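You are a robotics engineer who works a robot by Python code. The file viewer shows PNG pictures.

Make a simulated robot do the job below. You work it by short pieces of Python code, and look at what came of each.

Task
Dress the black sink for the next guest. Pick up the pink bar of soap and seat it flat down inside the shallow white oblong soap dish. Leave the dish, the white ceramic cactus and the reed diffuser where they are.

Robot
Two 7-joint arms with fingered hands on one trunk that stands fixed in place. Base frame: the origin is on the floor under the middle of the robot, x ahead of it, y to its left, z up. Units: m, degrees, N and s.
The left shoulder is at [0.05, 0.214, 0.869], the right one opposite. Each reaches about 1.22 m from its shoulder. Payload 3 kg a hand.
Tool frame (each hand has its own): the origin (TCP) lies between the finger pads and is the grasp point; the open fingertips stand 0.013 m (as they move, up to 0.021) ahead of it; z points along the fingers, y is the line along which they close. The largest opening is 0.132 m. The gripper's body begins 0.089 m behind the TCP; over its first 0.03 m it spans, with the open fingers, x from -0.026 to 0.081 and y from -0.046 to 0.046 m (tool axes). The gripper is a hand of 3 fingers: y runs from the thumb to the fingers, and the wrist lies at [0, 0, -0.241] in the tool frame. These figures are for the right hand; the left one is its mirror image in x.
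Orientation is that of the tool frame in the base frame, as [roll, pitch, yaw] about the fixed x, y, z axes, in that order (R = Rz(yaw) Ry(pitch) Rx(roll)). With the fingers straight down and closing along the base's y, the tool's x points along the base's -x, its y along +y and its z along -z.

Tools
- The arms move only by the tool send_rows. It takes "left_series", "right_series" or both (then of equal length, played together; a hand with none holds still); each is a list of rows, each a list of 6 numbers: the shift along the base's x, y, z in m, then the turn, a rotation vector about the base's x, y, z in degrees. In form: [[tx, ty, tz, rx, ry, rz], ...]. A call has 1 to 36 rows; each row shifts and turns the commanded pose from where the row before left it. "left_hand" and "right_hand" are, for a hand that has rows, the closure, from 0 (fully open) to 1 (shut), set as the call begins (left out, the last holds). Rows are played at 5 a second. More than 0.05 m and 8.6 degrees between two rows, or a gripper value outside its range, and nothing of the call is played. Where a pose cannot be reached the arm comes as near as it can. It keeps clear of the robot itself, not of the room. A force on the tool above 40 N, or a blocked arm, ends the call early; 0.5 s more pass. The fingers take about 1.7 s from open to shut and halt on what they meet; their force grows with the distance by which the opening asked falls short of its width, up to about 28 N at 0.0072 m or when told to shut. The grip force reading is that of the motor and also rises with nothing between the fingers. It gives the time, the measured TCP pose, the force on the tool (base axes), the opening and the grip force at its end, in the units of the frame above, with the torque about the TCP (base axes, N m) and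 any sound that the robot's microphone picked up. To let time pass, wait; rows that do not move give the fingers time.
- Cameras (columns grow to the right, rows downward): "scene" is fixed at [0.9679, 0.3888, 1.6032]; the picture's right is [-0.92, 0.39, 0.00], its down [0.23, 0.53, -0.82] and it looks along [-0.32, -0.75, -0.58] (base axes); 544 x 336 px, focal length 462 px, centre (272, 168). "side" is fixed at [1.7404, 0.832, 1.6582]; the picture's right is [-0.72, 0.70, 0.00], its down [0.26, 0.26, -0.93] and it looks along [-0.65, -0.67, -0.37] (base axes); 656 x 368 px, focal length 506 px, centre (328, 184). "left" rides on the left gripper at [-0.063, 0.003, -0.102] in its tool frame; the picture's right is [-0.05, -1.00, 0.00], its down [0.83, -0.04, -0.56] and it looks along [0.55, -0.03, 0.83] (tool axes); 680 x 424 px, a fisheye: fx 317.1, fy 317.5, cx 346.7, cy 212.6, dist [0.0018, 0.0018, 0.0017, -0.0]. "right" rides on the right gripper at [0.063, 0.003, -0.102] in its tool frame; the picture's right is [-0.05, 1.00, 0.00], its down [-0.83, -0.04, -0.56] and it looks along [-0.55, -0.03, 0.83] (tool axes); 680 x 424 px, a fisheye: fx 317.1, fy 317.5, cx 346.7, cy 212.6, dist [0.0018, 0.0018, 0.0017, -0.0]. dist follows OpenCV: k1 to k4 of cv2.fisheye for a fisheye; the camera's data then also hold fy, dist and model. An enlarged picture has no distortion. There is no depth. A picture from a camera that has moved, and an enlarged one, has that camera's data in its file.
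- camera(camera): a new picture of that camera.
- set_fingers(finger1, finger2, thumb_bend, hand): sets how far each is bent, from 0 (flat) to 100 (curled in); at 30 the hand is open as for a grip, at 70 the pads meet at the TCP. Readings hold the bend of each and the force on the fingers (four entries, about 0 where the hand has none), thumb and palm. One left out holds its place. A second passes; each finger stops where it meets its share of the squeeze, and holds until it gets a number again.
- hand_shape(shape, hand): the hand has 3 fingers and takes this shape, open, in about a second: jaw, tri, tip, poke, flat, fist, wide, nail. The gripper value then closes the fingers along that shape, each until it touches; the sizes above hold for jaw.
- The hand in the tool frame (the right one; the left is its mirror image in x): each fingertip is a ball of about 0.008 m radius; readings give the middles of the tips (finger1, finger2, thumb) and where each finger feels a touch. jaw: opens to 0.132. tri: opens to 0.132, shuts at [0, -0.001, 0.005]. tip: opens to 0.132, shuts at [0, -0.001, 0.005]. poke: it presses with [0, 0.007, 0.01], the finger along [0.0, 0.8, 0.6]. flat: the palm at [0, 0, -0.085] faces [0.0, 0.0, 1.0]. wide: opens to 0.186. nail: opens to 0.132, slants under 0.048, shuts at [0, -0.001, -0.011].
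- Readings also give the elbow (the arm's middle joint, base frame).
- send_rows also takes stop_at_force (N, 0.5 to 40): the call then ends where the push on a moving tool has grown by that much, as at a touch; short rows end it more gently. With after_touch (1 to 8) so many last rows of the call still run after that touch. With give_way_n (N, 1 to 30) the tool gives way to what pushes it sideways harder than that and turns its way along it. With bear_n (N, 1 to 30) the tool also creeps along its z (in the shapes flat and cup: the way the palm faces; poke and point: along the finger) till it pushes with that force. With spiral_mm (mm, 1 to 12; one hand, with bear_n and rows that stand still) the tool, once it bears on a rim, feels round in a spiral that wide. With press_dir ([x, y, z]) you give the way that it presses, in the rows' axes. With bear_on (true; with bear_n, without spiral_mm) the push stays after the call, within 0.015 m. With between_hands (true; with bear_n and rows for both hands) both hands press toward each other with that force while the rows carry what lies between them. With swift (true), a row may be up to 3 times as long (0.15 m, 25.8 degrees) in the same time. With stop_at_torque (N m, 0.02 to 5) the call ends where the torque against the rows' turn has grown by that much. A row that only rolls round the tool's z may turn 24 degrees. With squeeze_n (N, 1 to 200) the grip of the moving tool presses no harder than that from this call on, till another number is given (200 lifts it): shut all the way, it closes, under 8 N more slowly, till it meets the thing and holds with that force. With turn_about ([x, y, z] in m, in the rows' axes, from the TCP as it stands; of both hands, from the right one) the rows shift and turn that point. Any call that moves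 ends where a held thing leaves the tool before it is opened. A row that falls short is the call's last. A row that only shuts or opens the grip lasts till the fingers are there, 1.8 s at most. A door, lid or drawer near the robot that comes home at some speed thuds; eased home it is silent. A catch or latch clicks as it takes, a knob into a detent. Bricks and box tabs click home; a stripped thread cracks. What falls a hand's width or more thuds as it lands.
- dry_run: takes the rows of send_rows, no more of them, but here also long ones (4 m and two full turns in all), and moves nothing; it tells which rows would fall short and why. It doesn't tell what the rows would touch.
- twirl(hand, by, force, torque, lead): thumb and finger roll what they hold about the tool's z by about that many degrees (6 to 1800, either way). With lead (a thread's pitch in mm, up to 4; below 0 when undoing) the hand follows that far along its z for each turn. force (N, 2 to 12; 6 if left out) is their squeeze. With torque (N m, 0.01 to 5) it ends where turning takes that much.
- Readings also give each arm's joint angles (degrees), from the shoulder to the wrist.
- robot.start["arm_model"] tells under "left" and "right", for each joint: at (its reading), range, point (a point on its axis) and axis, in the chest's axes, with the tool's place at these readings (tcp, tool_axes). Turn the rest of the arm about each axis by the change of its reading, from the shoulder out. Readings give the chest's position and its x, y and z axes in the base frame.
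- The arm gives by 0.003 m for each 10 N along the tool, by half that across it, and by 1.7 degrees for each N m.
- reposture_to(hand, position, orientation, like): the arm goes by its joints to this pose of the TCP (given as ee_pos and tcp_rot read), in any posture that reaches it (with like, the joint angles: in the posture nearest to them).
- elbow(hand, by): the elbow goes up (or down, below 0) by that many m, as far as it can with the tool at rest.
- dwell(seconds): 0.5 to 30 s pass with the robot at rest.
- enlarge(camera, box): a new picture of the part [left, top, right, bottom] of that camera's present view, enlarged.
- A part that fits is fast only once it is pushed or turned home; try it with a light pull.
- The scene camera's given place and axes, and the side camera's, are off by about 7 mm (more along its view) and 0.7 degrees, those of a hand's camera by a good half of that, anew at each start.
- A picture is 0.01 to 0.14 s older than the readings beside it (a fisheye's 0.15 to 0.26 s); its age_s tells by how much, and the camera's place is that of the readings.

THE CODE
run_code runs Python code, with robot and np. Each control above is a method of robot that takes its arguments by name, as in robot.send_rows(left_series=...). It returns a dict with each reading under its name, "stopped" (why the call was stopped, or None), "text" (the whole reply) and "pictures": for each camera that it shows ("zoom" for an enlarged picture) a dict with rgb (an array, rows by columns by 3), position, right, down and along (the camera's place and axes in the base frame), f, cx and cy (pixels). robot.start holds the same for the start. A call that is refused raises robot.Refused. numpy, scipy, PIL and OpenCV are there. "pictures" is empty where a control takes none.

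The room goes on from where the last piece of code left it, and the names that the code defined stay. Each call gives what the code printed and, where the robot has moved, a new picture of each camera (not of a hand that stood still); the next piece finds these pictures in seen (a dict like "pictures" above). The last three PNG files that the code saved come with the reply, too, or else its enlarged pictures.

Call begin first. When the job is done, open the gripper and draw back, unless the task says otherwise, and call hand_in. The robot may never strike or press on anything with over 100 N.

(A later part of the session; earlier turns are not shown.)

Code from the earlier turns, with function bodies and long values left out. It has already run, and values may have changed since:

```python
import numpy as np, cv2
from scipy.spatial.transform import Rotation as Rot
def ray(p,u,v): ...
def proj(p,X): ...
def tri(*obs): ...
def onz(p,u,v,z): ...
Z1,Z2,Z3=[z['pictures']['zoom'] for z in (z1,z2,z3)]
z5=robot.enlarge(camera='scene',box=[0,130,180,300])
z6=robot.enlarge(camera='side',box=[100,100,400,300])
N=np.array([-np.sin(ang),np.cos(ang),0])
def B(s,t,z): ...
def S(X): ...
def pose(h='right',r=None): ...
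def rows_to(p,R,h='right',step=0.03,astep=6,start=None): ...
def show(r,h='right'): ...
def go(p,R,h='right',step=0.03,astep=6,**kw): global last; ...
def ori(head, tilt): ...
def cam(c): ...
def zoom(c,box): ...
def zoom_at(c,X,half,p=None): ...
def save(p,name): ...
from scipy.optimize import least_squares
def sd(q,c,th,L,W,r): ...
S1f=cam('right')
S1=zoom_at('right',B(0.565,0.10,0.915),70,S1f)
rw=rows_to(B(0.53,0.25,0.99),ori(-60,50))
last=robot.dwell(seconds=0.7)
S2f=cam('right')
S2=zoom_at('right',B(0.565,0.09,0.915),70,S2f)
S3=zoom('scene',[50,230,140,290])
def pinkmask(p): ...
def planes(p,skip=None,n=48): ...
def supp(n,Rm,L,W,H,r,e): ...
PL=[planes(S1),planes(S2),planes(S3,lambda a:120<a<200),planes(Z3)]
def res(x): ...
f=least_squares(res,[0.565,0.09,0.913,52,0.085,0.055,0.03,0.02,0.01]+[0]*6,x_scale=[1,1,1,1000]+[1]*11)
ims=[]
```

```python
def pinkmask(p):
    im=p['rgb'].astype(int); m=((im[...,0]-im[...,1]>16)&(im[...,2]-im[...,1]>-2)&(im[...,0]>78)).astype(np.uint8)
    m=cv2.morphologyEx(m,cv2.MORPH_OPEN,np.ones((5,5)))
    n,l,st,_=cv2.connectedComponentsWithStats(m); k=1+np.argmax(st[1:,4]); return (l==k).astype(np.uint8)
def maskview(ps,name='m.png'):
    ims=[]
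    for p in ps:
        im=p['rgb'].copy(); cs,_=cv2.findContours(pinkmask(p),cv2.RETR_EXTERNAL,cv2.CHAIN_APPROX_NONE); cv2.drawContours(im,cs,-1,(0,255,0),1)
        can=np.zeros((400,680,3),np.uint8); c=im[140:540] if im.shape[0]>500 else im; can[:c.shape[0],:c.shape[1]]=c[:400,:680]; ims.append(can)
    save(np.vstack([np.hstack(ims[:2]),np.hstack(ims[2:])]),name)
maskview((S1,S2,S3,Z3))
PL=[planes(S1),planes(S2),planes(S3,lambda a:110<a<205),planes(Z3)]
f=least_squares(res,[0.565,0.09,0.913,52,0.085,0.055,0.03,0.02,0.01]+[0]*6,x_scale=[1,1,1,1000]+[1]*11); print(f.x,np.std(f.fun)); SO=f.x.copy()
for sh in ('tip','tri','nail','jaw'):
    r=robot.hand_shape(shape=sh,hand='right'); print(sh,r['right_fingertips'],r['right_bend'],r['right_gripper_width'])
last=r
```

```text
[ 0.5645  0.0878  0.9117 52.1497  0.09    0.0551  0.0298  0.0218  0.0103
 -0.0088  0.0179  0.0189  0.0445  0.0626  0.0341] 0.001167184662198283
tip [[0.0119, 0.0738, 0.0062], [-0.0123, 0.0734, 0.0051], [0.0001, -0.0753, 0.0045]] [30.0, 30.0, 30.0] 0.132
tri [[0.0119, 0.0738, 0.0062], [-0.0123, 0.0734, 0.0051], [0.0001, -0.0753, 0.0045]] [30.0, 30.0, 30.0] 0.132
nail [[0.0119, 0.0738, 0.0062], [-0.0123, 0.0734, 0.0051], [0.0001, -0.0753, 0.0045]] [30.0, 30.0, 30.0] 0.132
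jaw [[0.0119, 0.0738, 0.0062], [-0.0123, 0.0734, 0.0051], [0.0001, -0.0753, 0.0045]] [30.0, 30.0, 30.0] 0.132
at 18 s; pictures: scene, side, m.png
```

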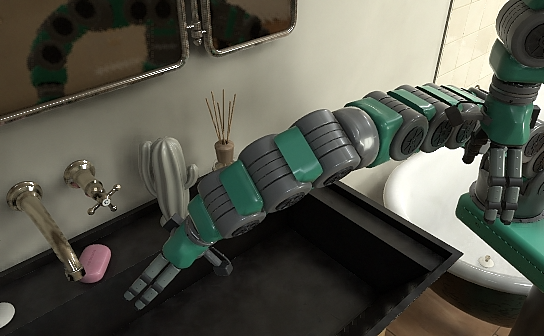

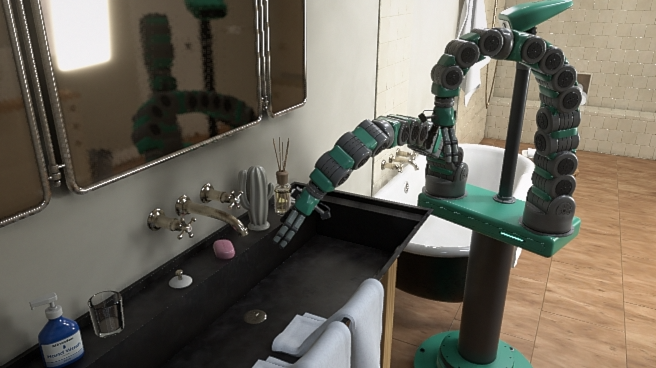

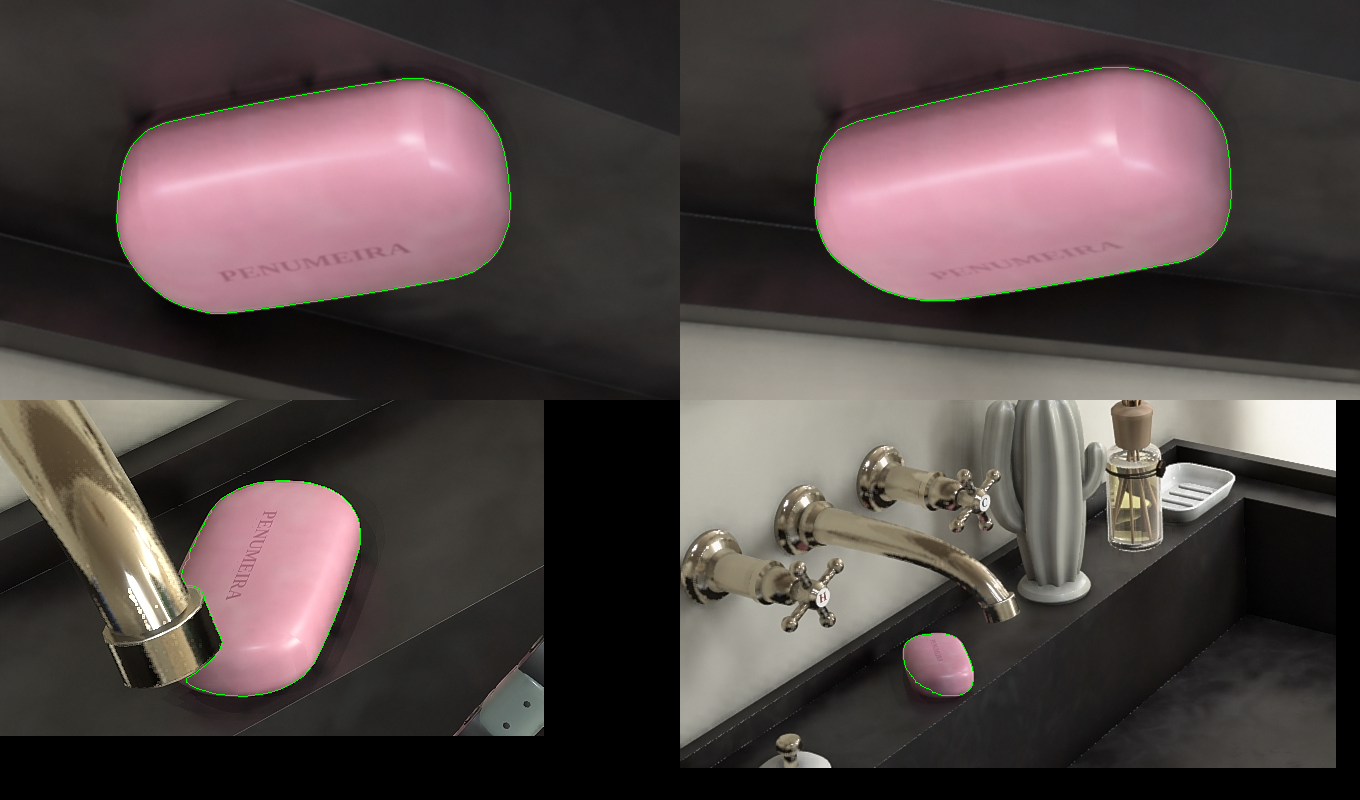

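```python
C1=zoom('right',[10,120,210,420]); save(C1,'c1.png')
C2=zoom('right',[215,290,355,410]); save(C2,'c2.png')
Z5=z5['pictures']['zoom']; Z6=z6['pictures']['zoom']
off=np.array([-0.011,-0.009,-0.010])
for nm,a,b in [('big arm top',(287,24),(313,131)),('small arm top',(381,72),(367,156)),('top',(326,18),(340,124)),('base',(349,180),(345,230)),('C',(210,142),(306,185)),('k1',(179,160),(294,197)),('k2',(224,154),(309,197))]:
    X,e=tri((Z5,*a),(Z6,*b)); print(nm,S(X)+off,e)
```

```text
big arm top [0.39   0.0443 1.0991] [0.0013 0.0013]
small arm top [0.3254 0.1088 1.0424] [0.0019 0.0019]
top [0.3645 0.0822 1.1115] [0.0029 0.0029]
base [0.3726 0.0892 0.9104] [0.0015 0.0015]
C [0.5184 0.1226 1.0628] [0.001 0.001]
k1 [0.5477 0.1196 1.0545] [0.0025 0.0025]
k2 [0.5068 0.1169 1.0372] [0.0021 0.0021]
at 18 s; pictures: c1.png, c2.png
```

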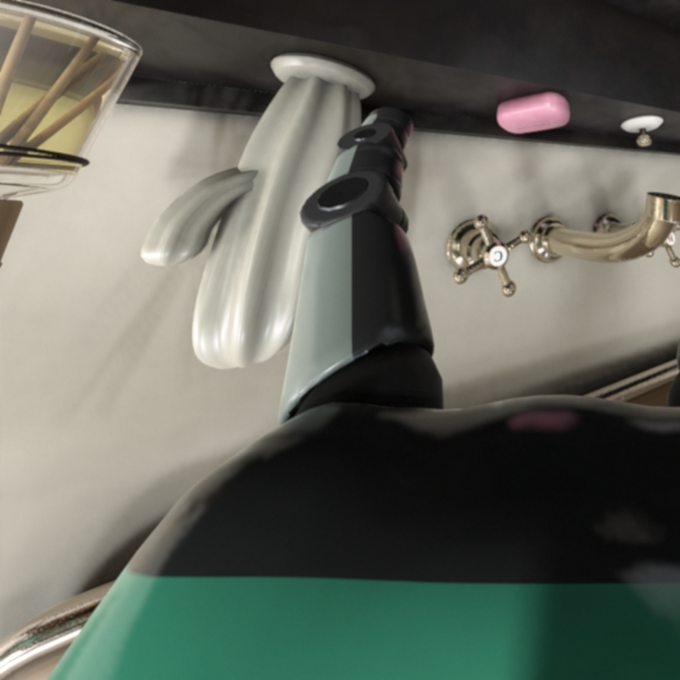

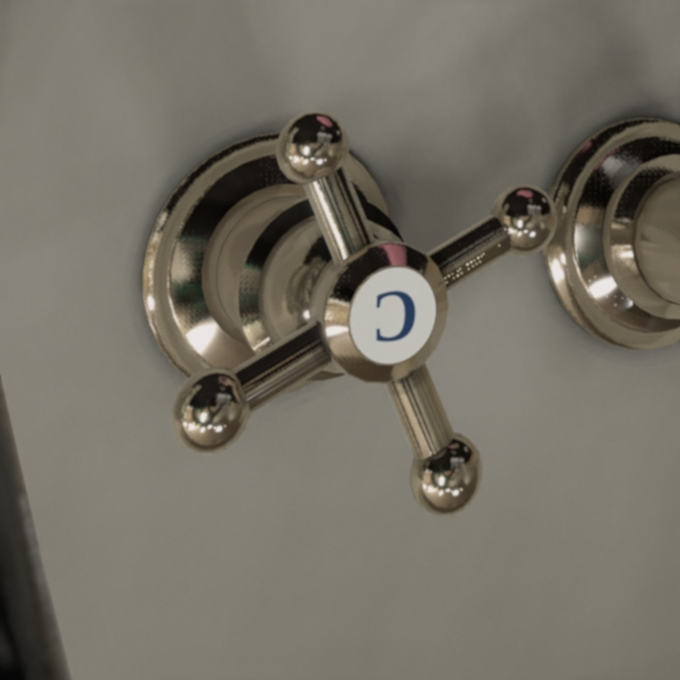

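```python
RG=ori(-39,38); zg=RG.apply([0,0,1]); yg=RG.apply([0,1,0]); xg=RG.apply([1,0,0])
TIP=B(0.5645,0.0878,0.9165)   # where the middle of the tips should be
PG=TIP-0.006*zg
pre=PG-0.12*zg
print(S(PG),S(pre))
print(robot.dry_run(right_series=rows_to(pre+0.05*yg,RG))['text'])
go(pre+0.05*yg-0.02*zg,RG,right_hand=0.11,step=0.02,astep=4)
go(pre,RG,step=0.012,stop_at_force=6)
last=robot.dwell(seconds=0.6); show(last); print(last['right_fingertips'],last['right_bend'])
print(robot.dry_run(right_series=rows_to(PG,RG,step=0.02))['text'])
S4f=cam('right'); S4=zoom_at('right',B(0.565,0.088,0.913),100,S4f); save(S4,'s4.png')
save(zoom('scene',[40,130,280,310]),'sc.png'); save(zoom('side',[170,120,390,280]),'sd.png')
```

```text
[0.5608 0.0908 0.9202] [0.4873 0.1503 0.9941]
every row is in reach
right fingertips at the last pose, as now bent (base frame): [[0.983, -0.197, 0.982], [0.996, -0.202, 1.001], [0.936, -0.339, 0.992]]
t 19.8 stop None pos [ 0.944  -0.2611  1.0062] S [0.506  0.2013 1.0062] rot [179.7, 52.2, 159.0] F [-0.5, -0.3, 0.5] w 0.1173 gf 0.1 
  J [3.9, 16.4, -6.0, 15.0, -34.9, 9.0, -35.3] elbow [0.1143 0.42   1.2776]
t 22.5 stop None pos [ 0.9433 -0.3183  0.9941] S [0.4872 0.1473 0.9941] rot [-179.8, 51.8, 159.7] F [0.5, 0.3, -0.4] w 0.1173 gf 0.0 
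  J [5.0, 16.6, -3.0, 15.4, -35.6, 7.7, -41.0] elbow [0.1006 0.3784 1.2731]
t 23.1 stop None pos [ 0.9433 -0.3184  0.9939] S [0.4872 0.1472 0.9939] rot [-179.8, 51.8, 159.7] F [0.0, 0.1, 0.4] w 0.1173 gf 0.1 
  J [5.1, 16.6, -3.0, 15.4, -35.7, 7.7, -40.9] elbow [0.1011 0.3761 1.2694]
[[0.012, 0.0671, 0.0061], [-0.0123, 0.0673, 0.0054], [0.0001, -0.0676, 0.0028]] [34.0, 34.0, 35.0]
every row is in reach
right fingertips at the last pose, as now bent (base frame): [[1.052, -0.283, 0.907], [1.065, -0.288, 0.926], [1.01, -0.412, 0.918]]
at 23 s; pictures: scene, right, side, s4.png, sc.png, sd.png
```

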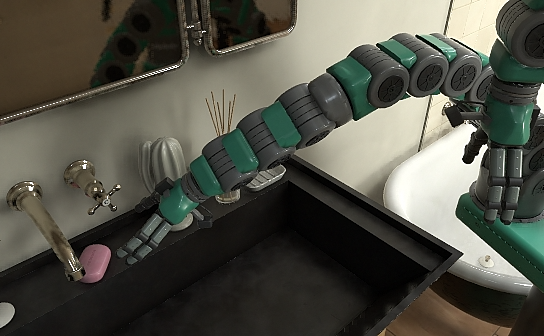

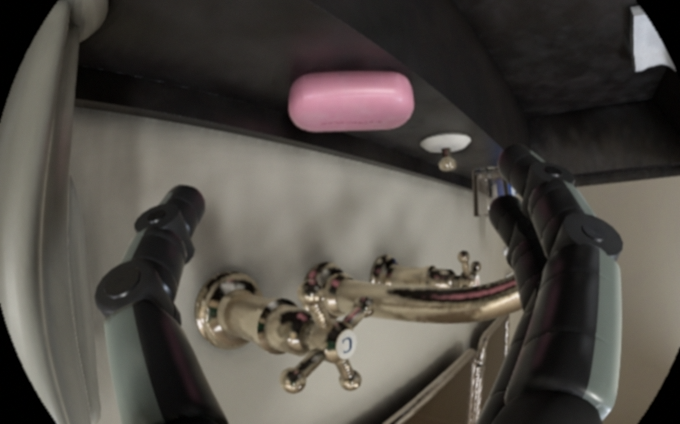

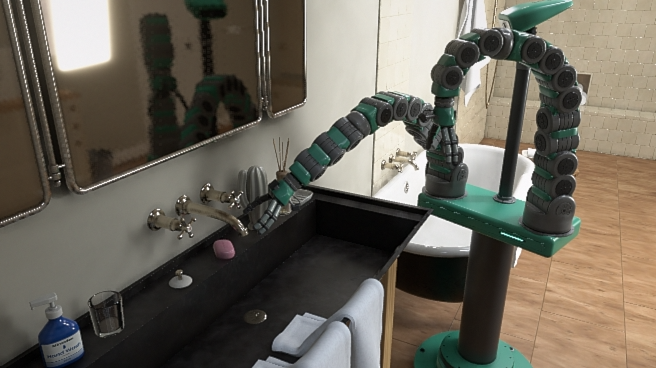

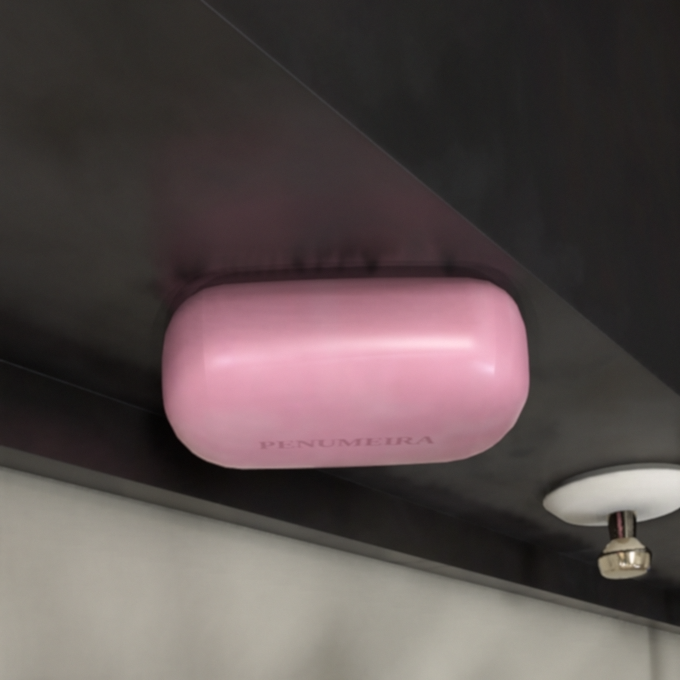

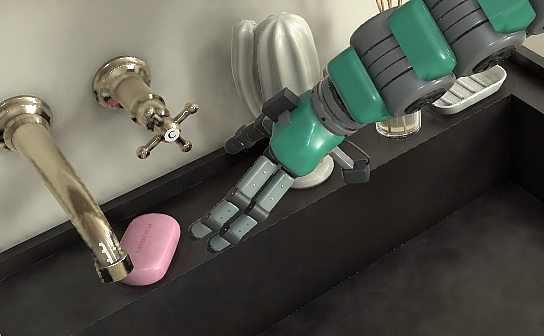

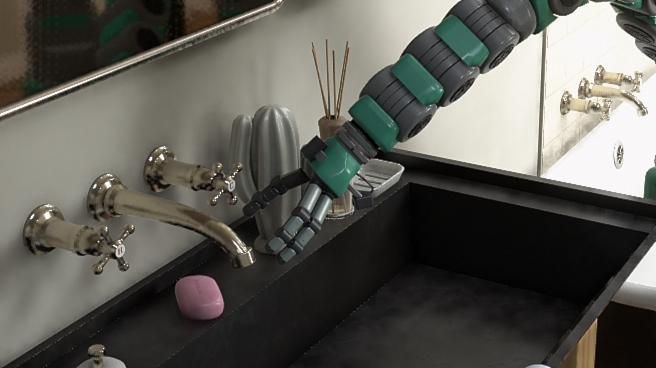

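```python
H1=zoom('scene',[115,170,225,238]); save(H1,'h1.png'); H2=zoom('side',[235,155,345,217]); save(H2,'h2.png')
p,R=pose()
for P,nm in ((H1,'scene'),(H2,'side')):
    print(nm,[proj(P,p+R.apply(t)).round() for t in last['right_fingertips']],proj(P,p+R.apply([0.063,0.003,-0.102])).round())
```

```text
scene [array([ 99., 440.]), array([ 49., 404.]), array([145., 181.])] [423. 259.]
side [array([148., 465.]), array([117., 435.]), array([ 65., 340.])] [326. 326.]
at 23 s; pictures: h1.png, h2.png
```

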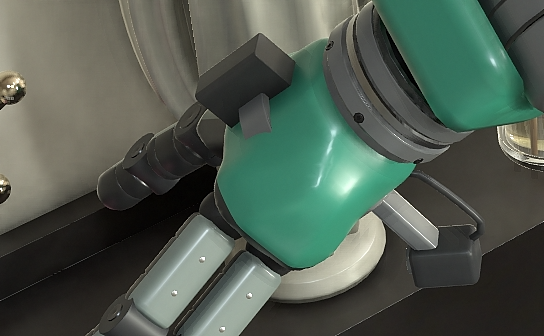

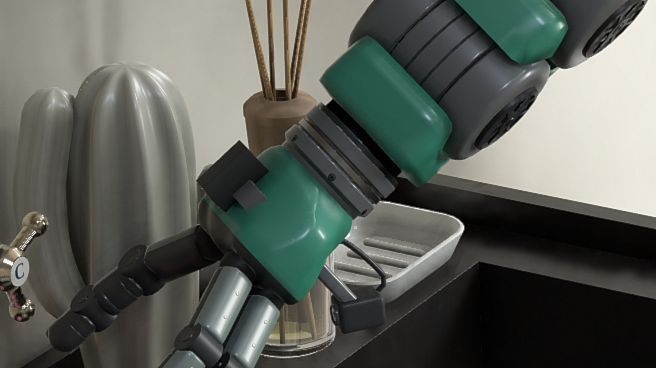

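```python
def T(X): return R.inv().apply(np.array(X)-p)
for nm,a,b in [('thumb',(117,188),(64,335)),('cam',(443,258),(358,312)),('screw',(359,118),(331,178)),('box1',(261,33),(239,141)),('box2',(295,62),(268,172)),('box3',(194,93),(197,180)),('box4',(228,126),(224,211))]:
    X,e=tri((H1,*a),(H2,*b)); print(nm,T(X),e)
# tap knobs from the hand camera's views
for nm,a,b in [('low',(311,148),(366,306)),('s-',(211,410),(293,381)),('top',(447,478),(350,380)),('C',(393,315),(346,344))]:
    X,e=tri((C2,*a),(S4f,*b)); print(nm,S(X),e,'tool at grasp',RG.inv().apply(X-PG))
```

```text
thumb [-0.0135 -0.0474 -0.0008] [0.0006 0.0006]
cam [ 0.0585  0.0204 -0.1194] [0.0011 0.0011]
screw [-0.0217  0.0427 -0.1567] [0.0012 0.0012]
box1 [-0.0551  0.0098 -0.1365] [0.0012 0.0012]
box2 [-0.0357  0.0118 -0.1365] [0.0043 0.0043]
box3 [-0.0591  0.0218 -0.108 ] [0.0009 0.0009]
box4 [-0.0398  0.0242 -0.107 ] [0.0012 0.0012]
low [0.4932 0.1514 1.0348] [0.0006 0.0006] tool at grasp [-0.0345  0.0046 -0.142 ]
s- [0.4865 0.1106 1.0772] [0.0007 0.0007] tool at grasp [-0.0805 -0.0314 -0.152 ]
top [0.5291 0.1099 1.0931] [0.0004 0.0004] tool at grasp [-0.1136 -0.0051 -0.1353]
C [0.5156 0.12   1.0637] [0.0003 0.0003] tool at grasp [-0.0801 -0.0057 -0.1306]
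at 23 s; pictures: none, as the robot has not moved
```

```python
def fit_soap(views,x0,dims=None,zb=None):
    pls=[planes(v) if not isinstance(v,tuple) else planes(*v) for v in views]
    def res(x):
        c=B(*x[:3]); Rm=Rot.from_euler('z',x[3]+18.5,degrees=True).as_matrix(); d=x[4:9]
        out=[n@(c-o)+supp(n,Rm,*d) for pl in pls for o,n in pl]
        out+=list(np.array([1,1,1,.3,.3])*(d-np.array([0.09,0.055,0.03,0.021,0.0105])))
        if zb: out.append(2*(x[2]-d[2]/2-zb))
        return np.array(out)
    f=least_squares(res,list(x0)+[0.09,0.055,0.03,0.021,0.0105],x_scale=[1,1,1,1000]+[1]*5); print(f.x,np.std(f.fun)); return f.x
fit_soap([S1,S2,S4],SO[:4])
RG=ori(-39.5,33); zg=RG.apply([0,0,1]); yg=RG.apply([0,1,0]); xg=RG.apply([1,0,0])
PG=TIP-0.005*zg
for nm,k in dict(low=(0.504,0.11,1.035),sm=(0.4865,0.11,1.077),cact=(0.365,0.087,1.05),spout=(0.63,0.209,1.02)).items(): print(nm,RG.inv().apply(B(*k)-PG))
go(PG-0.12*zg,RG,step=0.01,astep=2,stop_at_force=5)
go(PG-0.055*zg,RG,step=0.008,stop_at_force=4)
last=robot.dwell(seconds=0.6); show(last)
S5f=cam('right'); S5=zoom_at('right',B(0.565,0.088,0.913),125,S5f); save(S5,'s5.png')
fit_soap([S1,S2,S4,S5],SO[:4]); fit_soap([S4,S5],SO[:4],zb=0.898)
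save(zoom('scene',[50,160,230,300]),'sc.png'); save(zoom('side',[180,160,340,270]),'sd.png')
```

```text
[ 0.5633  0.0909  0.9126 49.1016  0.0884  0.0551  0.03    0.0219  0.0094] 0.0009206382032813963
low [-0.0663 -0.0214 -0.1105]
sm [-0.0941 -0.0325 -0.1447]
cact [-0.0284 -0.1275 -0.1964]
spout [-0.0723  0.1352 -0.0736]
t 24.2 stop None pos [ 0.9371 -0.3104  0.9839] S [0.4838 0.1568 0.9839] rot [-179.9, 57.1, 159.0] F [-0.5, -0.5, -0.5] w 0.1174 gf 0.0 
  J [17.6, 15.8, -14.9, 16.6, -39.3, 5.2, -20.7] elbow [0.0984 0.4047 1.2549]
t 27.3 stop None pos [ 0.9886 -0.333   0.9491] S [0.5255 0.119  0.9491] rot [-179.7, 57.0, 159.1] F [-0.9, 0.6, 0.6] w 0.1174 gf 0.0 
  J [17.4, 19.9, -11.9, 12.7, -40.9, 6.9, -27.3] elbow [0.1311 0.3573 1.2087]
t 27.9 stop None pos [ 0.9885 -0.3334  0.9493] S [0.5253 0.1187 0.9493] rot [-179.7, 57.0, 159.1] F [0.4, 0.3, -0.1] w 0.1174 gf 0.1 
  J [17.5, 19.9, -12.0, 12.7, -41.0, 6.8, -27.1] elbow [0.1311 0.3573 1.2087]
[ 0.563   0.0916  0.9128 49.387   0.0882  0.0549  0.0302  0.0213  0.0096] 0.0008643169321568401
[ 0.5619  0.0931  0.9127 49.0093  0.0885  0.0551  0.03    0.0224  0.0097] 0.0003149416562315129
at 28 s; pictures: scene, right, side, s5.png, sc.png, sd.png
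```

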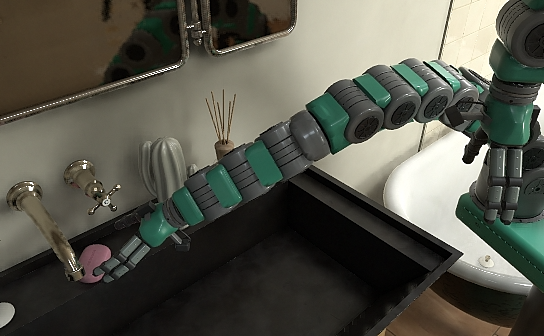

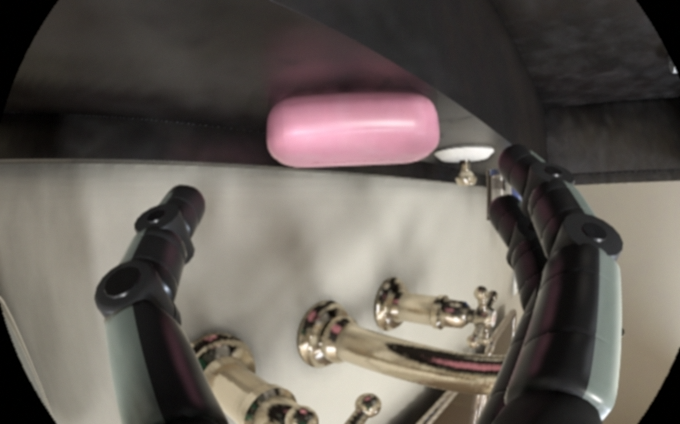

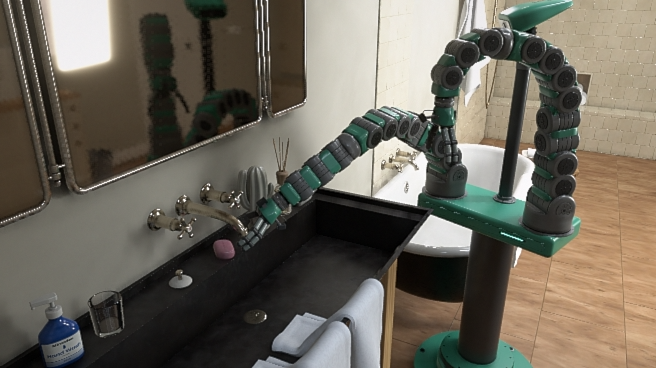

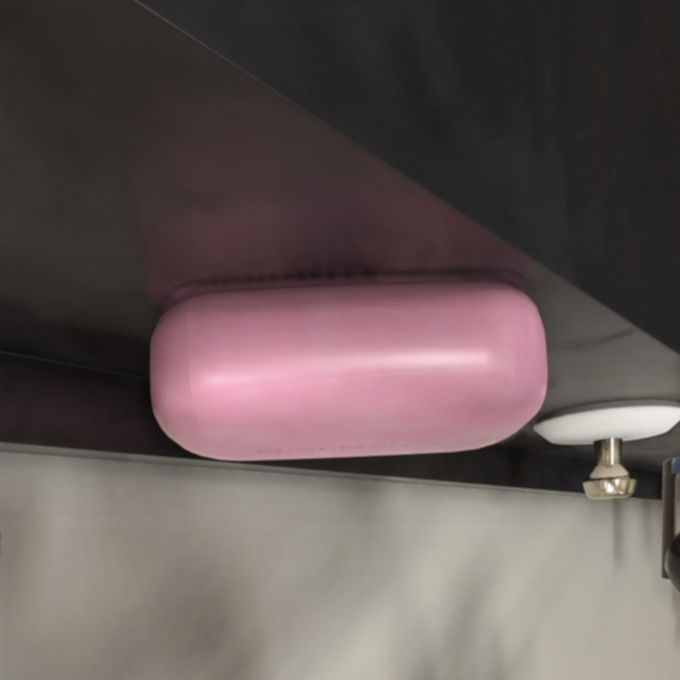

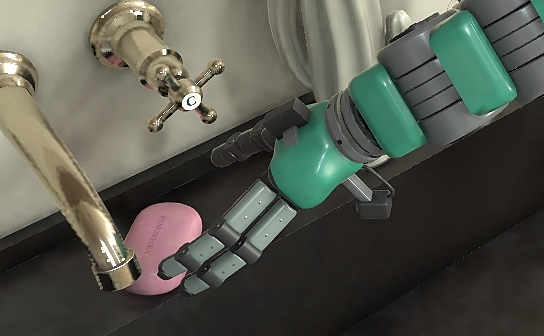

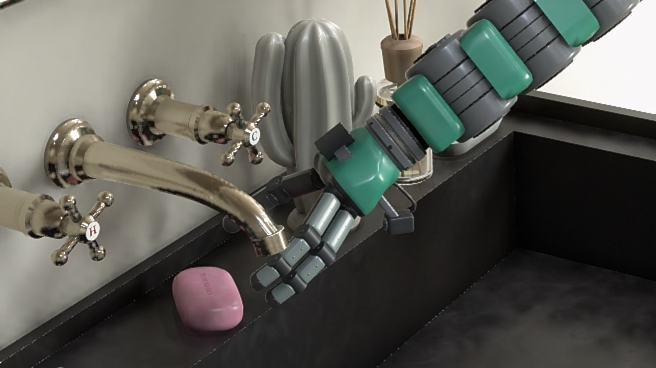

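```python
p,R=pose(); print([proj(S5f,p+R.apply(t)).round() for t in last['right_fingertips']])
RG=ori(-41,33); zg=RG.apply([0,0,1]); yg=RG.apply([0,1,0]); xg=RG.apply([1,0,0])
TIP=B(0.5622,0.0925,0.9165); PG=TIP-0.005*zg
go(PG-0.035*zg,RG,step=0.006,astep=1,stop_at_force=3)
go(PG,RG,step=0.004,stop_at_force=3)
last=robot.dwell(seconds=0.6); show(last)
p,R=pose(); print([S(p+R.apply(t)) for t in last['right_fingertips']], last['right_finger forces'])
S6f=cam('right'); im=S6f['rgb'].copy()
for t in last['right_fingertips']: cv2.circle(im,tuple(int(round(a)) for a in proj(S6f,p+R.apply(t))),3,(0,255,0),-1)
save(cv2.resize(im,None,fx=2,fy=2),'s6.png')
save(zoom('scene',[60,205,180,295]),'sc.png'); save(zoom('side',[190,175,320,275]),'sd.png')
```

```text
[array([511., 160.]), array([501., 211.]), array([188., 204.])]
t 29.1 stop None pos [ 1.0004 -0.3339  0.9409] S [0.5364 0.1144 0.9409] rot [179.4, 56.8, 157.6] F [0.4, 0.2, 0.9] w 0.1174 gf 0.0 
  J [17.0, 21.0, -11.4, 11.4, -40.7, 7.8, -28.2] elbow [0.1367 0.3508 1.1881]
t 31.5 stop None pos [ 1.0281 -0.3452  0.9172] S [0.5591 0.0949 0.9172] rot [-179.7, 57.1, 157.4] F [0.8, 0.2, 0.9] w 0.1174 gf 0.0 
  J [16.3, 23.8, -10.2, 8.2, -40.5, 9.5, -32.8] elbow [0.1583 0.3336 1.1477]
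t 32.1 stop None pos [ 1.0282 -0.3453  0.9172] S [0.5592 0.0948 0.9172] rot [-179.6, 57.2, 157.3] F [-0.8, 0.1, -0.4] w 0.1174 gf 0.1 
  J [16.3, 23.8, -10.3, 8.2, -40.7, 9.5, -32.6] elbow [0.1564 0.333  1.1479]
[array([0.6026, 0.1459, 0.9036]), array([0.6122, 0.1377, 0.9244]), array([0.5161, 0.0426, 0.9159])] [0.0, 0.0, 0.0, 0.0, 0.0, 0.1]
at 32 s; pictures: scene, right, side, s6.png, sc.png, sd.png
```

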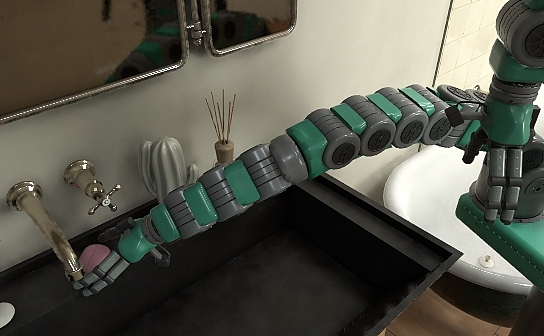

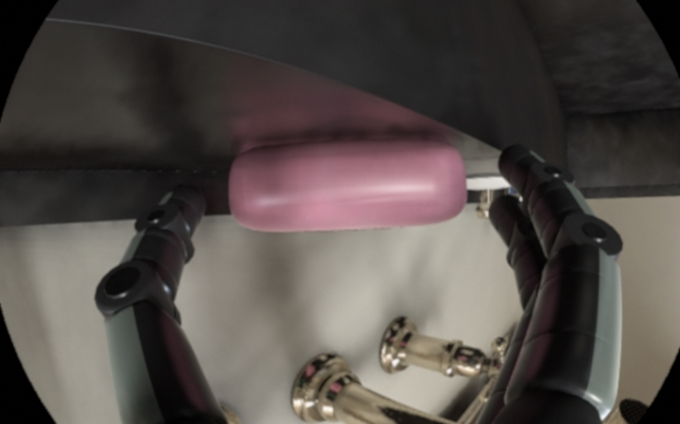

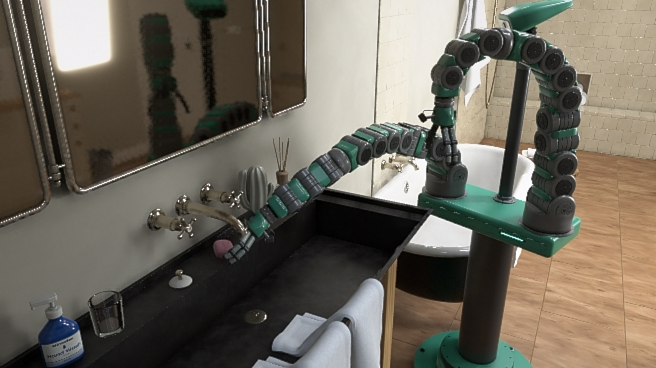

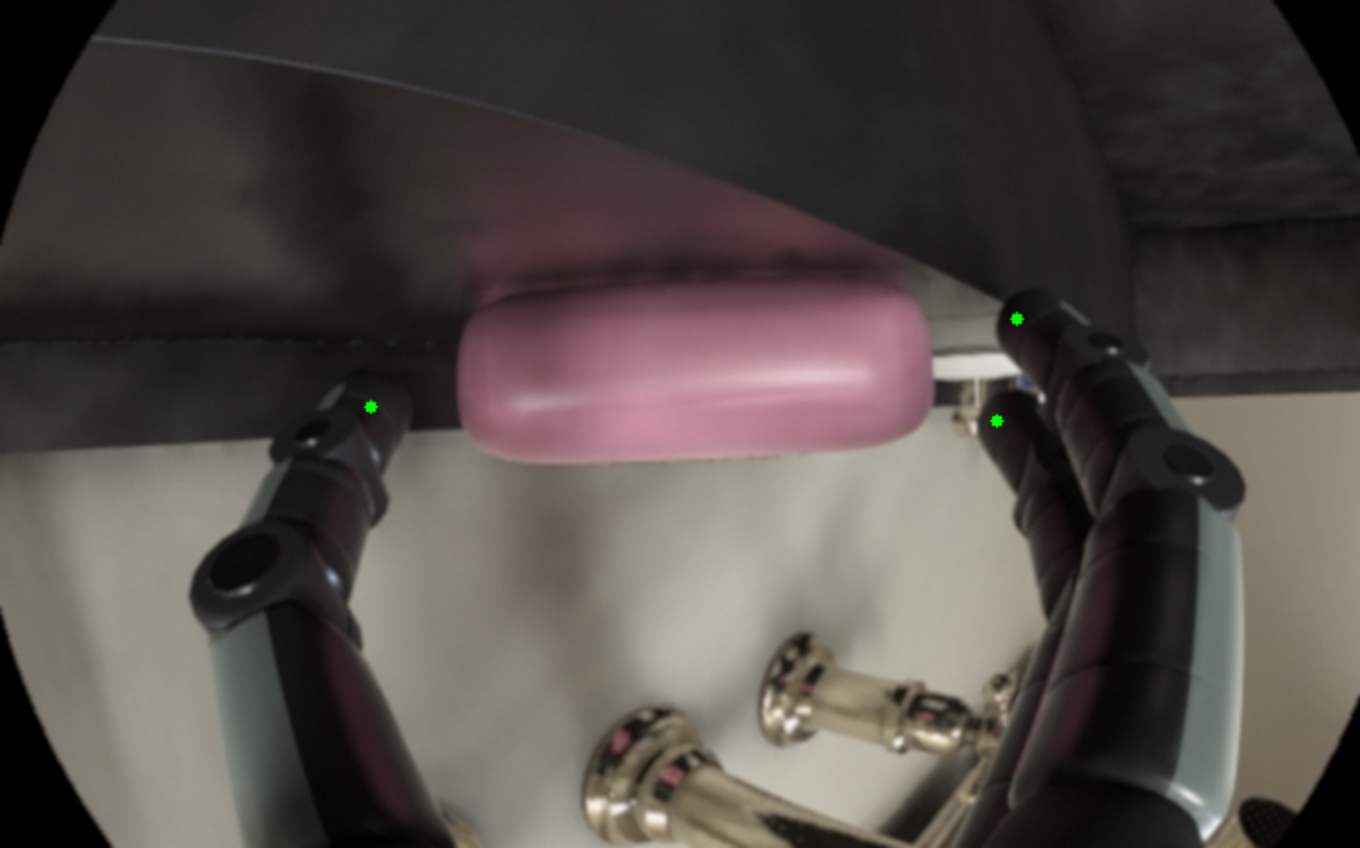

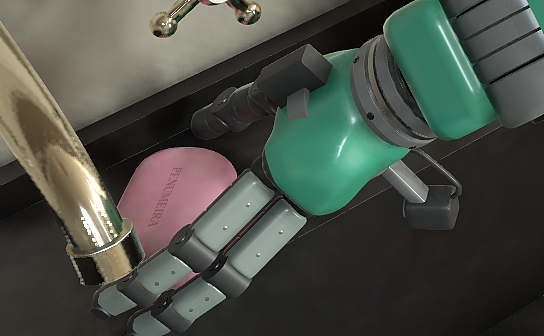

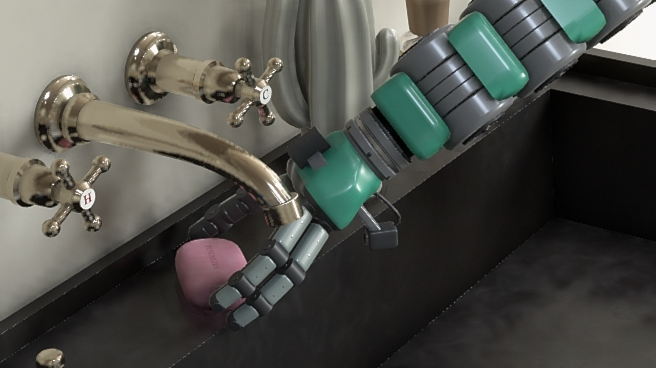

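```python
last=robot.send_rows(right_series=[[0,0,0.0022,0,0,0],[0]*6]); show(last)
last=robot.send_rows(right_series=[[0]*6]*8,right_hand=1.0,squeeze_n=7); show(last)
print(last['text'])
p,R=pose(); print([S(p+R.apply(t)) for t in last['right_fingertips']])
save(zoom('scene',[60,205,180,295]),'sc.png'); save(zoom('side',[190,175,320,275]),'sd.png')
```

```text
t 32.5 stop None pos [ 1.0286 -0.3447  0.9193] S [0.5597 0.0952 0.9193] rot [-179.6, 57.2, 157.3] F [1.1, -0.2, -0.3] w 0.1174 gf 0.0 
  J [16.2, 23.8, -10.3, 8.1, -40.5, 9.6, -32.8] elbow [0.159  0.3344 1.1471]
t 35.9 stop None pos [ 1.0285 -0.3449  0.9192] S [0.5596 0.0951 0.9192] rot [-179.9, 57.1, 157.2] F [0.0, -0.1, 0.8] w 0.079 gf 7.2 
  J [16.3, 23.8, -10.3, 8.1, -40.5, 9.5, -32.7] elbow [0.159  0.3344 1.1471]
time: 35.9
left_ee_pos: [0.4373, -0.0067, 1.1665]
left_tcp_rot: [179.9, -0.1, 152.9]
left_ft_force: [0.0, -0.4, -0.1]
left_mean force: [0.14, 0.04, 0.01]
left_moment: [0.01, 0.01, 0.01]
left_gripper_width: 0.1318
left_grasp_force: 0.1
left_shape: jaw
left_bend: [30.0, 30.0, 30.0]
left_finger forces: [0.0, 0.0, 0.1, 0.0, 0.0, 0.0]
left_fingertips: [[-0.0126, 0.0739, 0.0046], [0.0116, 0.0737, 0.0042], [0.0004, -0.0751, 0.0037]]
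left_joint angles: [-32.8, 2.5, 1.9, 18.6, -3.7, 32.6, 94.7]
left_elbow: [0.2223, 0.1229, 1.4854]
right_ee_pos: [1.0285, -0.3449, 0.9192]
right_tcp_rot: [-179.9, 57.1, 157.2]
right_ft_force: [0.0, -0.1, 0.8]
right_mean force: [0.09, -0.08, 0.24]
right_moment: [0.02, 0.0, -0.02]
right_gripper_width: 0.079
right_grasp_force: 7.2
right_shape: jaw
right_bend: [46.0, 47.0, 45.0]
right_finger forces: [3.4, 2.7, 0.0, 0.0, 6.2, 0.1]
right_fingertips: [[0.0116, 0.0484, 0.0051], [-0.0123, 0.0453, 0.0044], [-0.0003, -0.0506, 0.0038]]
right_touch: [[0.0105, 0.0426, 0.0052], [-0.0098, 0.0401, 0.0066], [0.0004, -0.0447, 0.0036]]
right_joint angles: [16.3, 23.8, -10.3, 8.1, -40.5, 9.5, -32.7]
right_elbow: [0.5727, -0.245, 1.1471]
right joints allow a turn about the tool's z of: [230.0, -140.0]
chest position: [0.0006, 0.0009, 0.9538]
chest axes: [[1.0, 0.0, 0.0], [0.0, 1.0, 0.0], [0.0, 0.0, 1.0]]
[array([0.5901, 0.1327, 0.9066]), array([0.5973, 0.1222, 0.9271]), array([0.5286, 0.0549, 0.9174])]
at 36 s; pictures: scene, right, side, sc.png, sd.png
```

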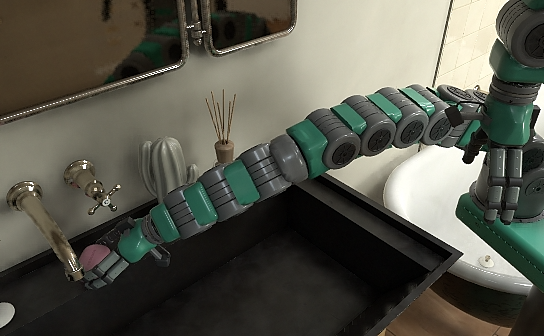

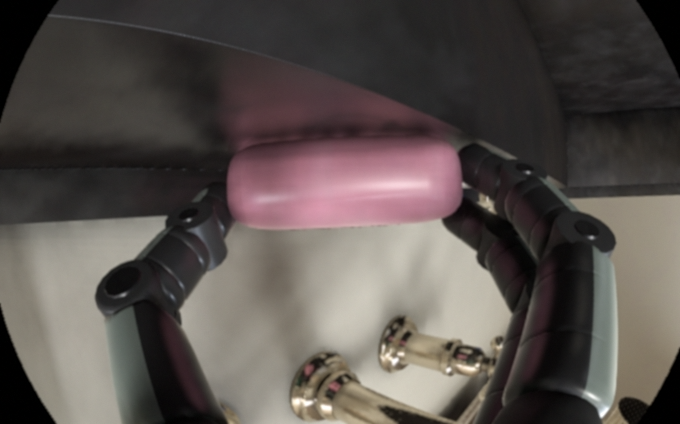

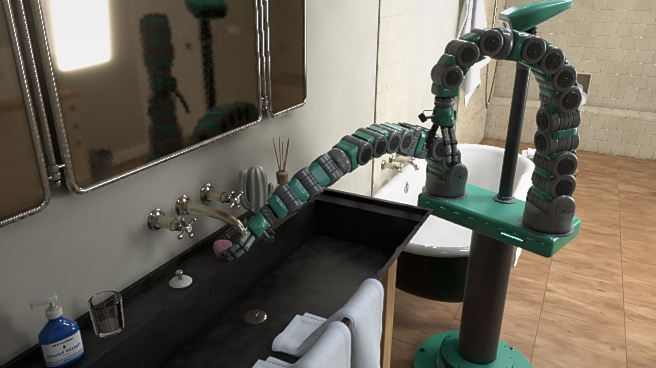

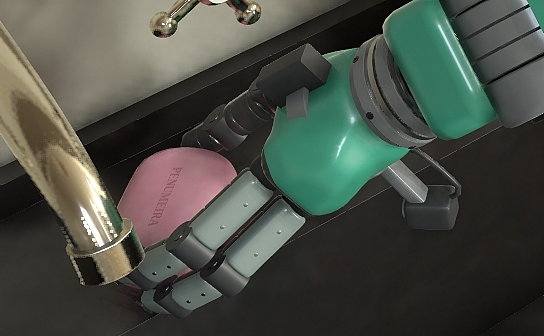

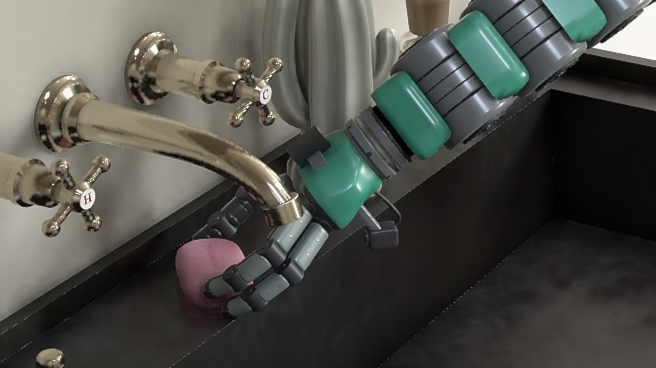

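```python
G0=cam('right'); pG,RGm=pose()
last=robot.send_rows(right_series=[[0,0,0.001,0,0,0]]*2+[list(np.r_[-0.004*zg,0,0,0])]*7,squeeze_n=9,stop_at_force=6); show(last)
last=robot.dwell(seconds=1.5); show(last); print(last['right_mean force'],last['right_finger forces'],last['right_fingertips'],last.get('right_touch'))
save(zoom('scene',[60,195,180,285]),'sc.png'); save(zoom('side',[190,175,320,275]),'sd.png')
```

```text
t 38.2 stop None pos [ 1.0063 -0.3362  0.9378] S [0.5413 0.1103 0.9378] rot [-179.6, 57.2, 157.3] F [0.1, -0.1, -0.5] w 0.0748 gf 9.1 
  J [17.4, 21.6, -11.9, 10.6, -41.8, 8.6, -27.3] elbow [0.1448 0.3513 1.1777]
t 39.7 stop None pos [ 1.0066 -0.3363  0.938 ] S [0.5415 0.1102 0.938 ] rot [-179.7, 57.1, 157.4] F [0.0, -0.5, -1.4] w 0.0748 gf 9.2 
  J [17.3, 21.7, -11.8, 10.5, -41.7, 8.6, -27.5] elbow [0.1468 0.3508 1.1811]
[-0.1, 0.15, -0.92] [6.3, 1.5, 0.1, 0.0, 7.2, 0.1] [[0.0116, 0.0484, 0.0051], [-0.012, 0.0401, 0.0045], [0.0002, -0.0495, 0.0037]] [[0.0111, 0.0425, 0.0056], [-0.0056, 0.0371, 0.0074], [0.0004, -0.0414, 0.0051]]
at 40 s; pictures: scene, right, side, sc.png, sd.png
```

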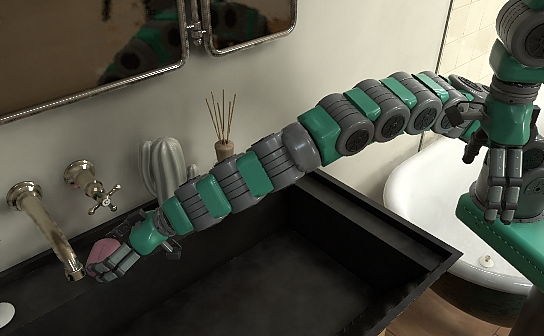

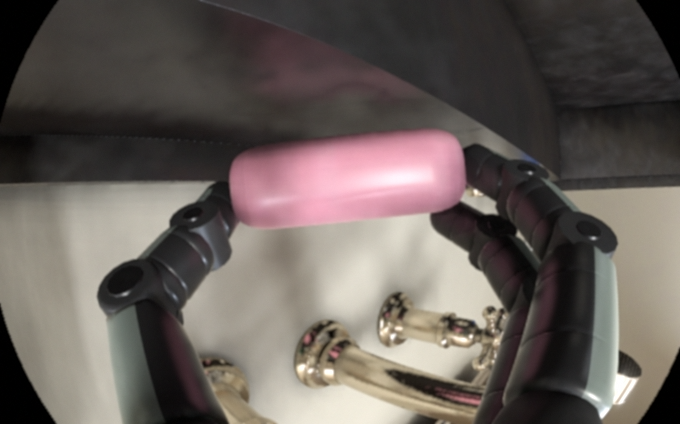

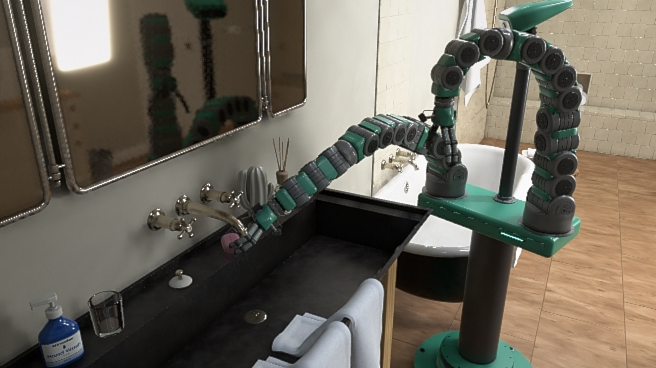

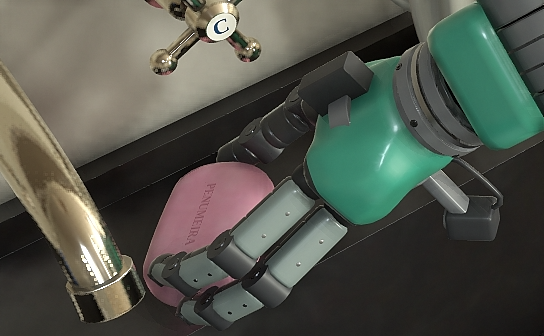

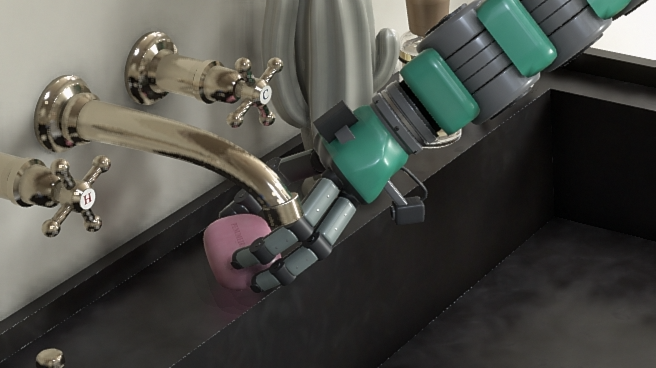

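```python
G1=cam('right')
def st(r): print(r['time'],r['right_gripper_width'],r['right_finger forces'],r['right_fingertips'],r.get('right_touch'))
def outline(p):
    m=pinkmask(p); ys,xs=np.nonzero(m); c=np.cov(xs,ys); return np.round([xs.mean(),ys.mean(),len(xs),np.degrees(0.5*np.arctan2(2*c[0,1],c[0,0]-c[1,1]))],2)
print(outline(G0),outline(G1))
for i in range(3):
    last=robot.dwell(seconds=1.5); st(last); print(outline(cam('right')))
```

```text
[  346.     183.84 18594.      -3.79] [  348.63   178.41 19055.      -6.57]
41.2 0.0748 [6.2, 1.4, 0.0, 0.0, 7.2, 0.0] [[0.0116, 0.0484, 0.0051], [-0.012, 0.0401, 0.0045], [0.0002, -0.0495, 0.0037]] [[0.0115, 0.043, 0.0055], [-0.0055, 0.0372, 0.0077], [-0.0007, -0.0414, 0.0052]]
[  348.96   178.6  18952.      -6.67]
42.7 0.0748 [6.4, 1.4, 0.0, 0.0, 7.1, 0.1] [[0.0116, 0.0484, 0.0051], [-0.012, 0.0401, 0.0045], [0.0002, -0.0495, 0.0037]] [[0.0105, 0.0429, 0.0047], [-0.0066, 0.0371, 0.007], [-0.0001, -0.0419, 0.0043]]
[  348.76   178.49 19056.      -6.59]
44.2 0.0748 [6.3, 1.3, 0.0, 0.0, 7.1, 0.0] [[0.0116, 0.0484, 0.0051], [-0.012, 0.0401, 0.0045], [0.0002, -0.0495, 0.0037]] [[0.0107, 0.0439, 0.0057], [-0.0058, 0.0367, 0.0073], [-0.0002, -0.0414, 0.0047]]
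[  349.     178.67 18971.      -6.73]
at 44 s; pictures: scene, side
```

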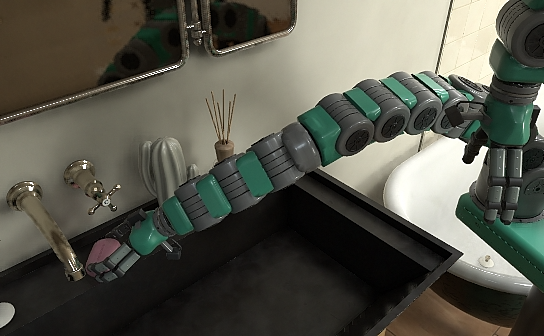

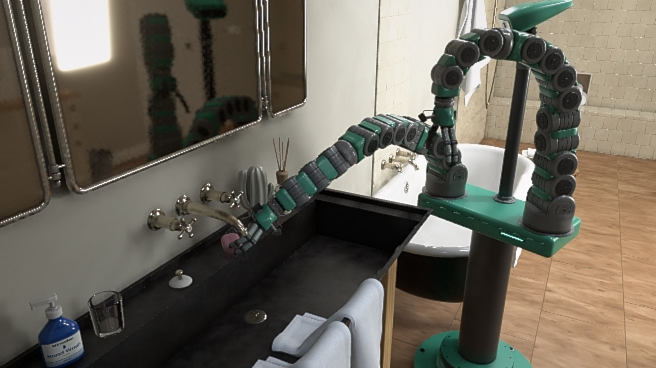

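```python
p,R=pose()
go(p-0.045*zg+0.005*N,RG,step=0.005,stop_at_force=6); st(last)
go(B(0.48,0.20,0.975),ori(-48,33),step=0.007,astep=1.5); st(last)
print(outline(cam('right')))
W1=(B(0.38,0.24,0.98),ori(-65,33)); W2=(B(0.14,0.22,0.98),ori(-90,33)); W3=(B(0.1195,0.0837,0.96),ori(-90,33)); W4=(B(0.1195,0.0837,0.93),ori(-90,40))
rw=rows_to(*W1,step=0.045,astep=8)+rows_to(*W2,start=W1,step=0.045,astep=8)+rows_to(*W3,start=W2,step=0.045)+rows_to(*W4,start=W3)
print(len(rw),robot.dry_run(right_series=rw)['text'])
```

```text
t 46.8 stop None pos [ 0.9719 -0.3169  0.961 ] S [0.5148 0.1396 0.961 ] rot [-179.8, 57.1, 157.6] F [0.1, -0.9, -1.0] w 0.0748 gf 8.8 
  J [18.3, 18.5, -14.4, 13.8, -41.5, 7.2, -21.0] elbow [0.1255 0.3799 1.2182]
46.8 0.0748 [6.5, 1.2, 0.0, 0.1, 7.2, 0.0] [[0.0116, 0.0484, 0.0051], [-0.012, 0.0401, 0.0045], [0.0002, -0.0495, 0.0037]] [[0.0109, 0.0427, 0.0049], [-0.0062, 0.0373, 0.007], [0.0005, -0.0423, 0.0043]]
t 49.3 stop None pos [ 0.9187 -0.2697  0.9755] S [0.4793 0.2012 0.9755] rot [179.8, 57.4, 150.6] F [-0.1, 0.2, -1.1] w 0.0745 gf 9.1 
  J [17.8, 15.8, -20.4, 15.8, -37.6, 9.2, -8.0] elbow [0.1087 0.4587 1.2398]
49.3 0.0745 [6.7, 0.7, 0.1, 0.0, 7.2, 0.0] [[0.0116, 0.0484, 0.0051], [-0.0118, 0.0398, 0.0046], [0.0002, -0.0495, 0.0037]] [[0.011, 0.0429, 0.0046], [-0.0053, 0.037, 0.0073], [0.0007, -0.0418, 0.0056]]
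[  348.07   178.37 19337.      -6.48]
15 every row is in reach
right fingertips at the last pose, as now bent (base frame): [[0.66, -0.477, 0.918], [0.656, -0.494, 0.936], [0.57, -0.514, 0.928]]
at 49 s; pictures: scene, right, side
```

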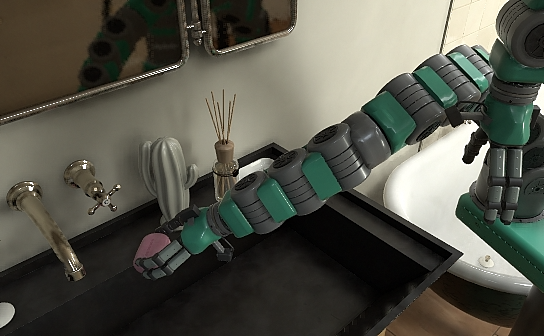

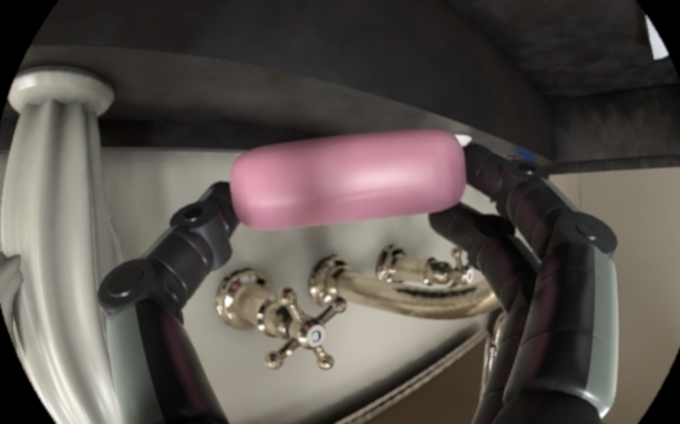

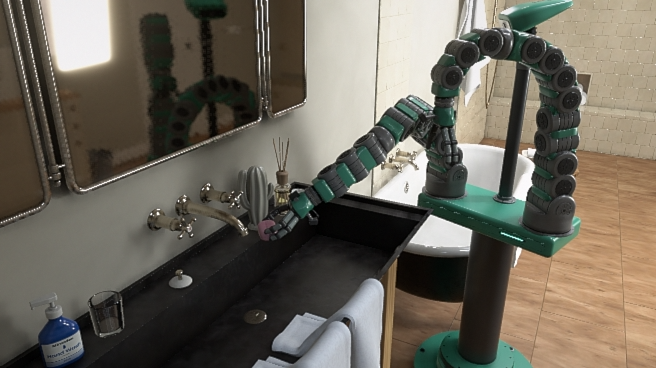

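```python
go(B(0.44,0.235,0.975),ori(-57,33),step=0.008,astep=1.5); st(last); print(outline(cam('right')))
go(B(0.29,0.235,0.975),ori(-75,33),step=0.009,astep=1.5); st(last); print(outline(cam('right')))
```

```text
t 51.5 stop None pos [ 0.871  -0.248   0.9755] S [0.441  0.2369 0.9755] rot [179.8, 56.8, 141.1] F [-0.1, 0.7, -1.4] w 0.0746 gf 9.3 
  J [7.2, 14.9, -17.3, 17.8, -44.2, 12.5, 4.7] elbow [0.107  0.507  1.2556]
51.5 0.0746 [6.9, 0.3, 0.0, 0.1, 7.0, 0.0] [[0.0117, 0.0489, 0.005], [-0.0125, 0.04, 0.0049], [0.0002, -0.0495, 0.0037]] [[0.0119, 0.0432, 0.0052], [-0.005, 0.0366, 0.0083], [-0.0006, -0.0415, 0.0052]]
[  348.37   179.24 19374.      -6.83]
t 56.0 stop None pos [ 0.7282 -0.3     0.9748] S [0.289  0.2329 0.9748] rot [179.9, 56.7, 123.9] F [1.1, 0.1, -0.7] w 0.0729 gf 8.9 
  J [-13.5, 11.4, -1.9, 24.9, -72.3, 17.7, 33.0] elbow [0.0569 0.5136 1.3073]
56.0 0.0729 [6.7, 0.4, 0.0, 0.0, 6.7, 0.0] [[0.0117, 0.0489, 0.005], [-0.0122, 0.0369, 0.0048], [-0.0005, -0.0473, 0.0029]] [[0.0109, 0.0434, 0.0053], None, [0.0003, -0.0417, 0.0045]]
[  346.45   182.62 17014.      -7.76]
at 56 s; pictures: scene, right, side
```

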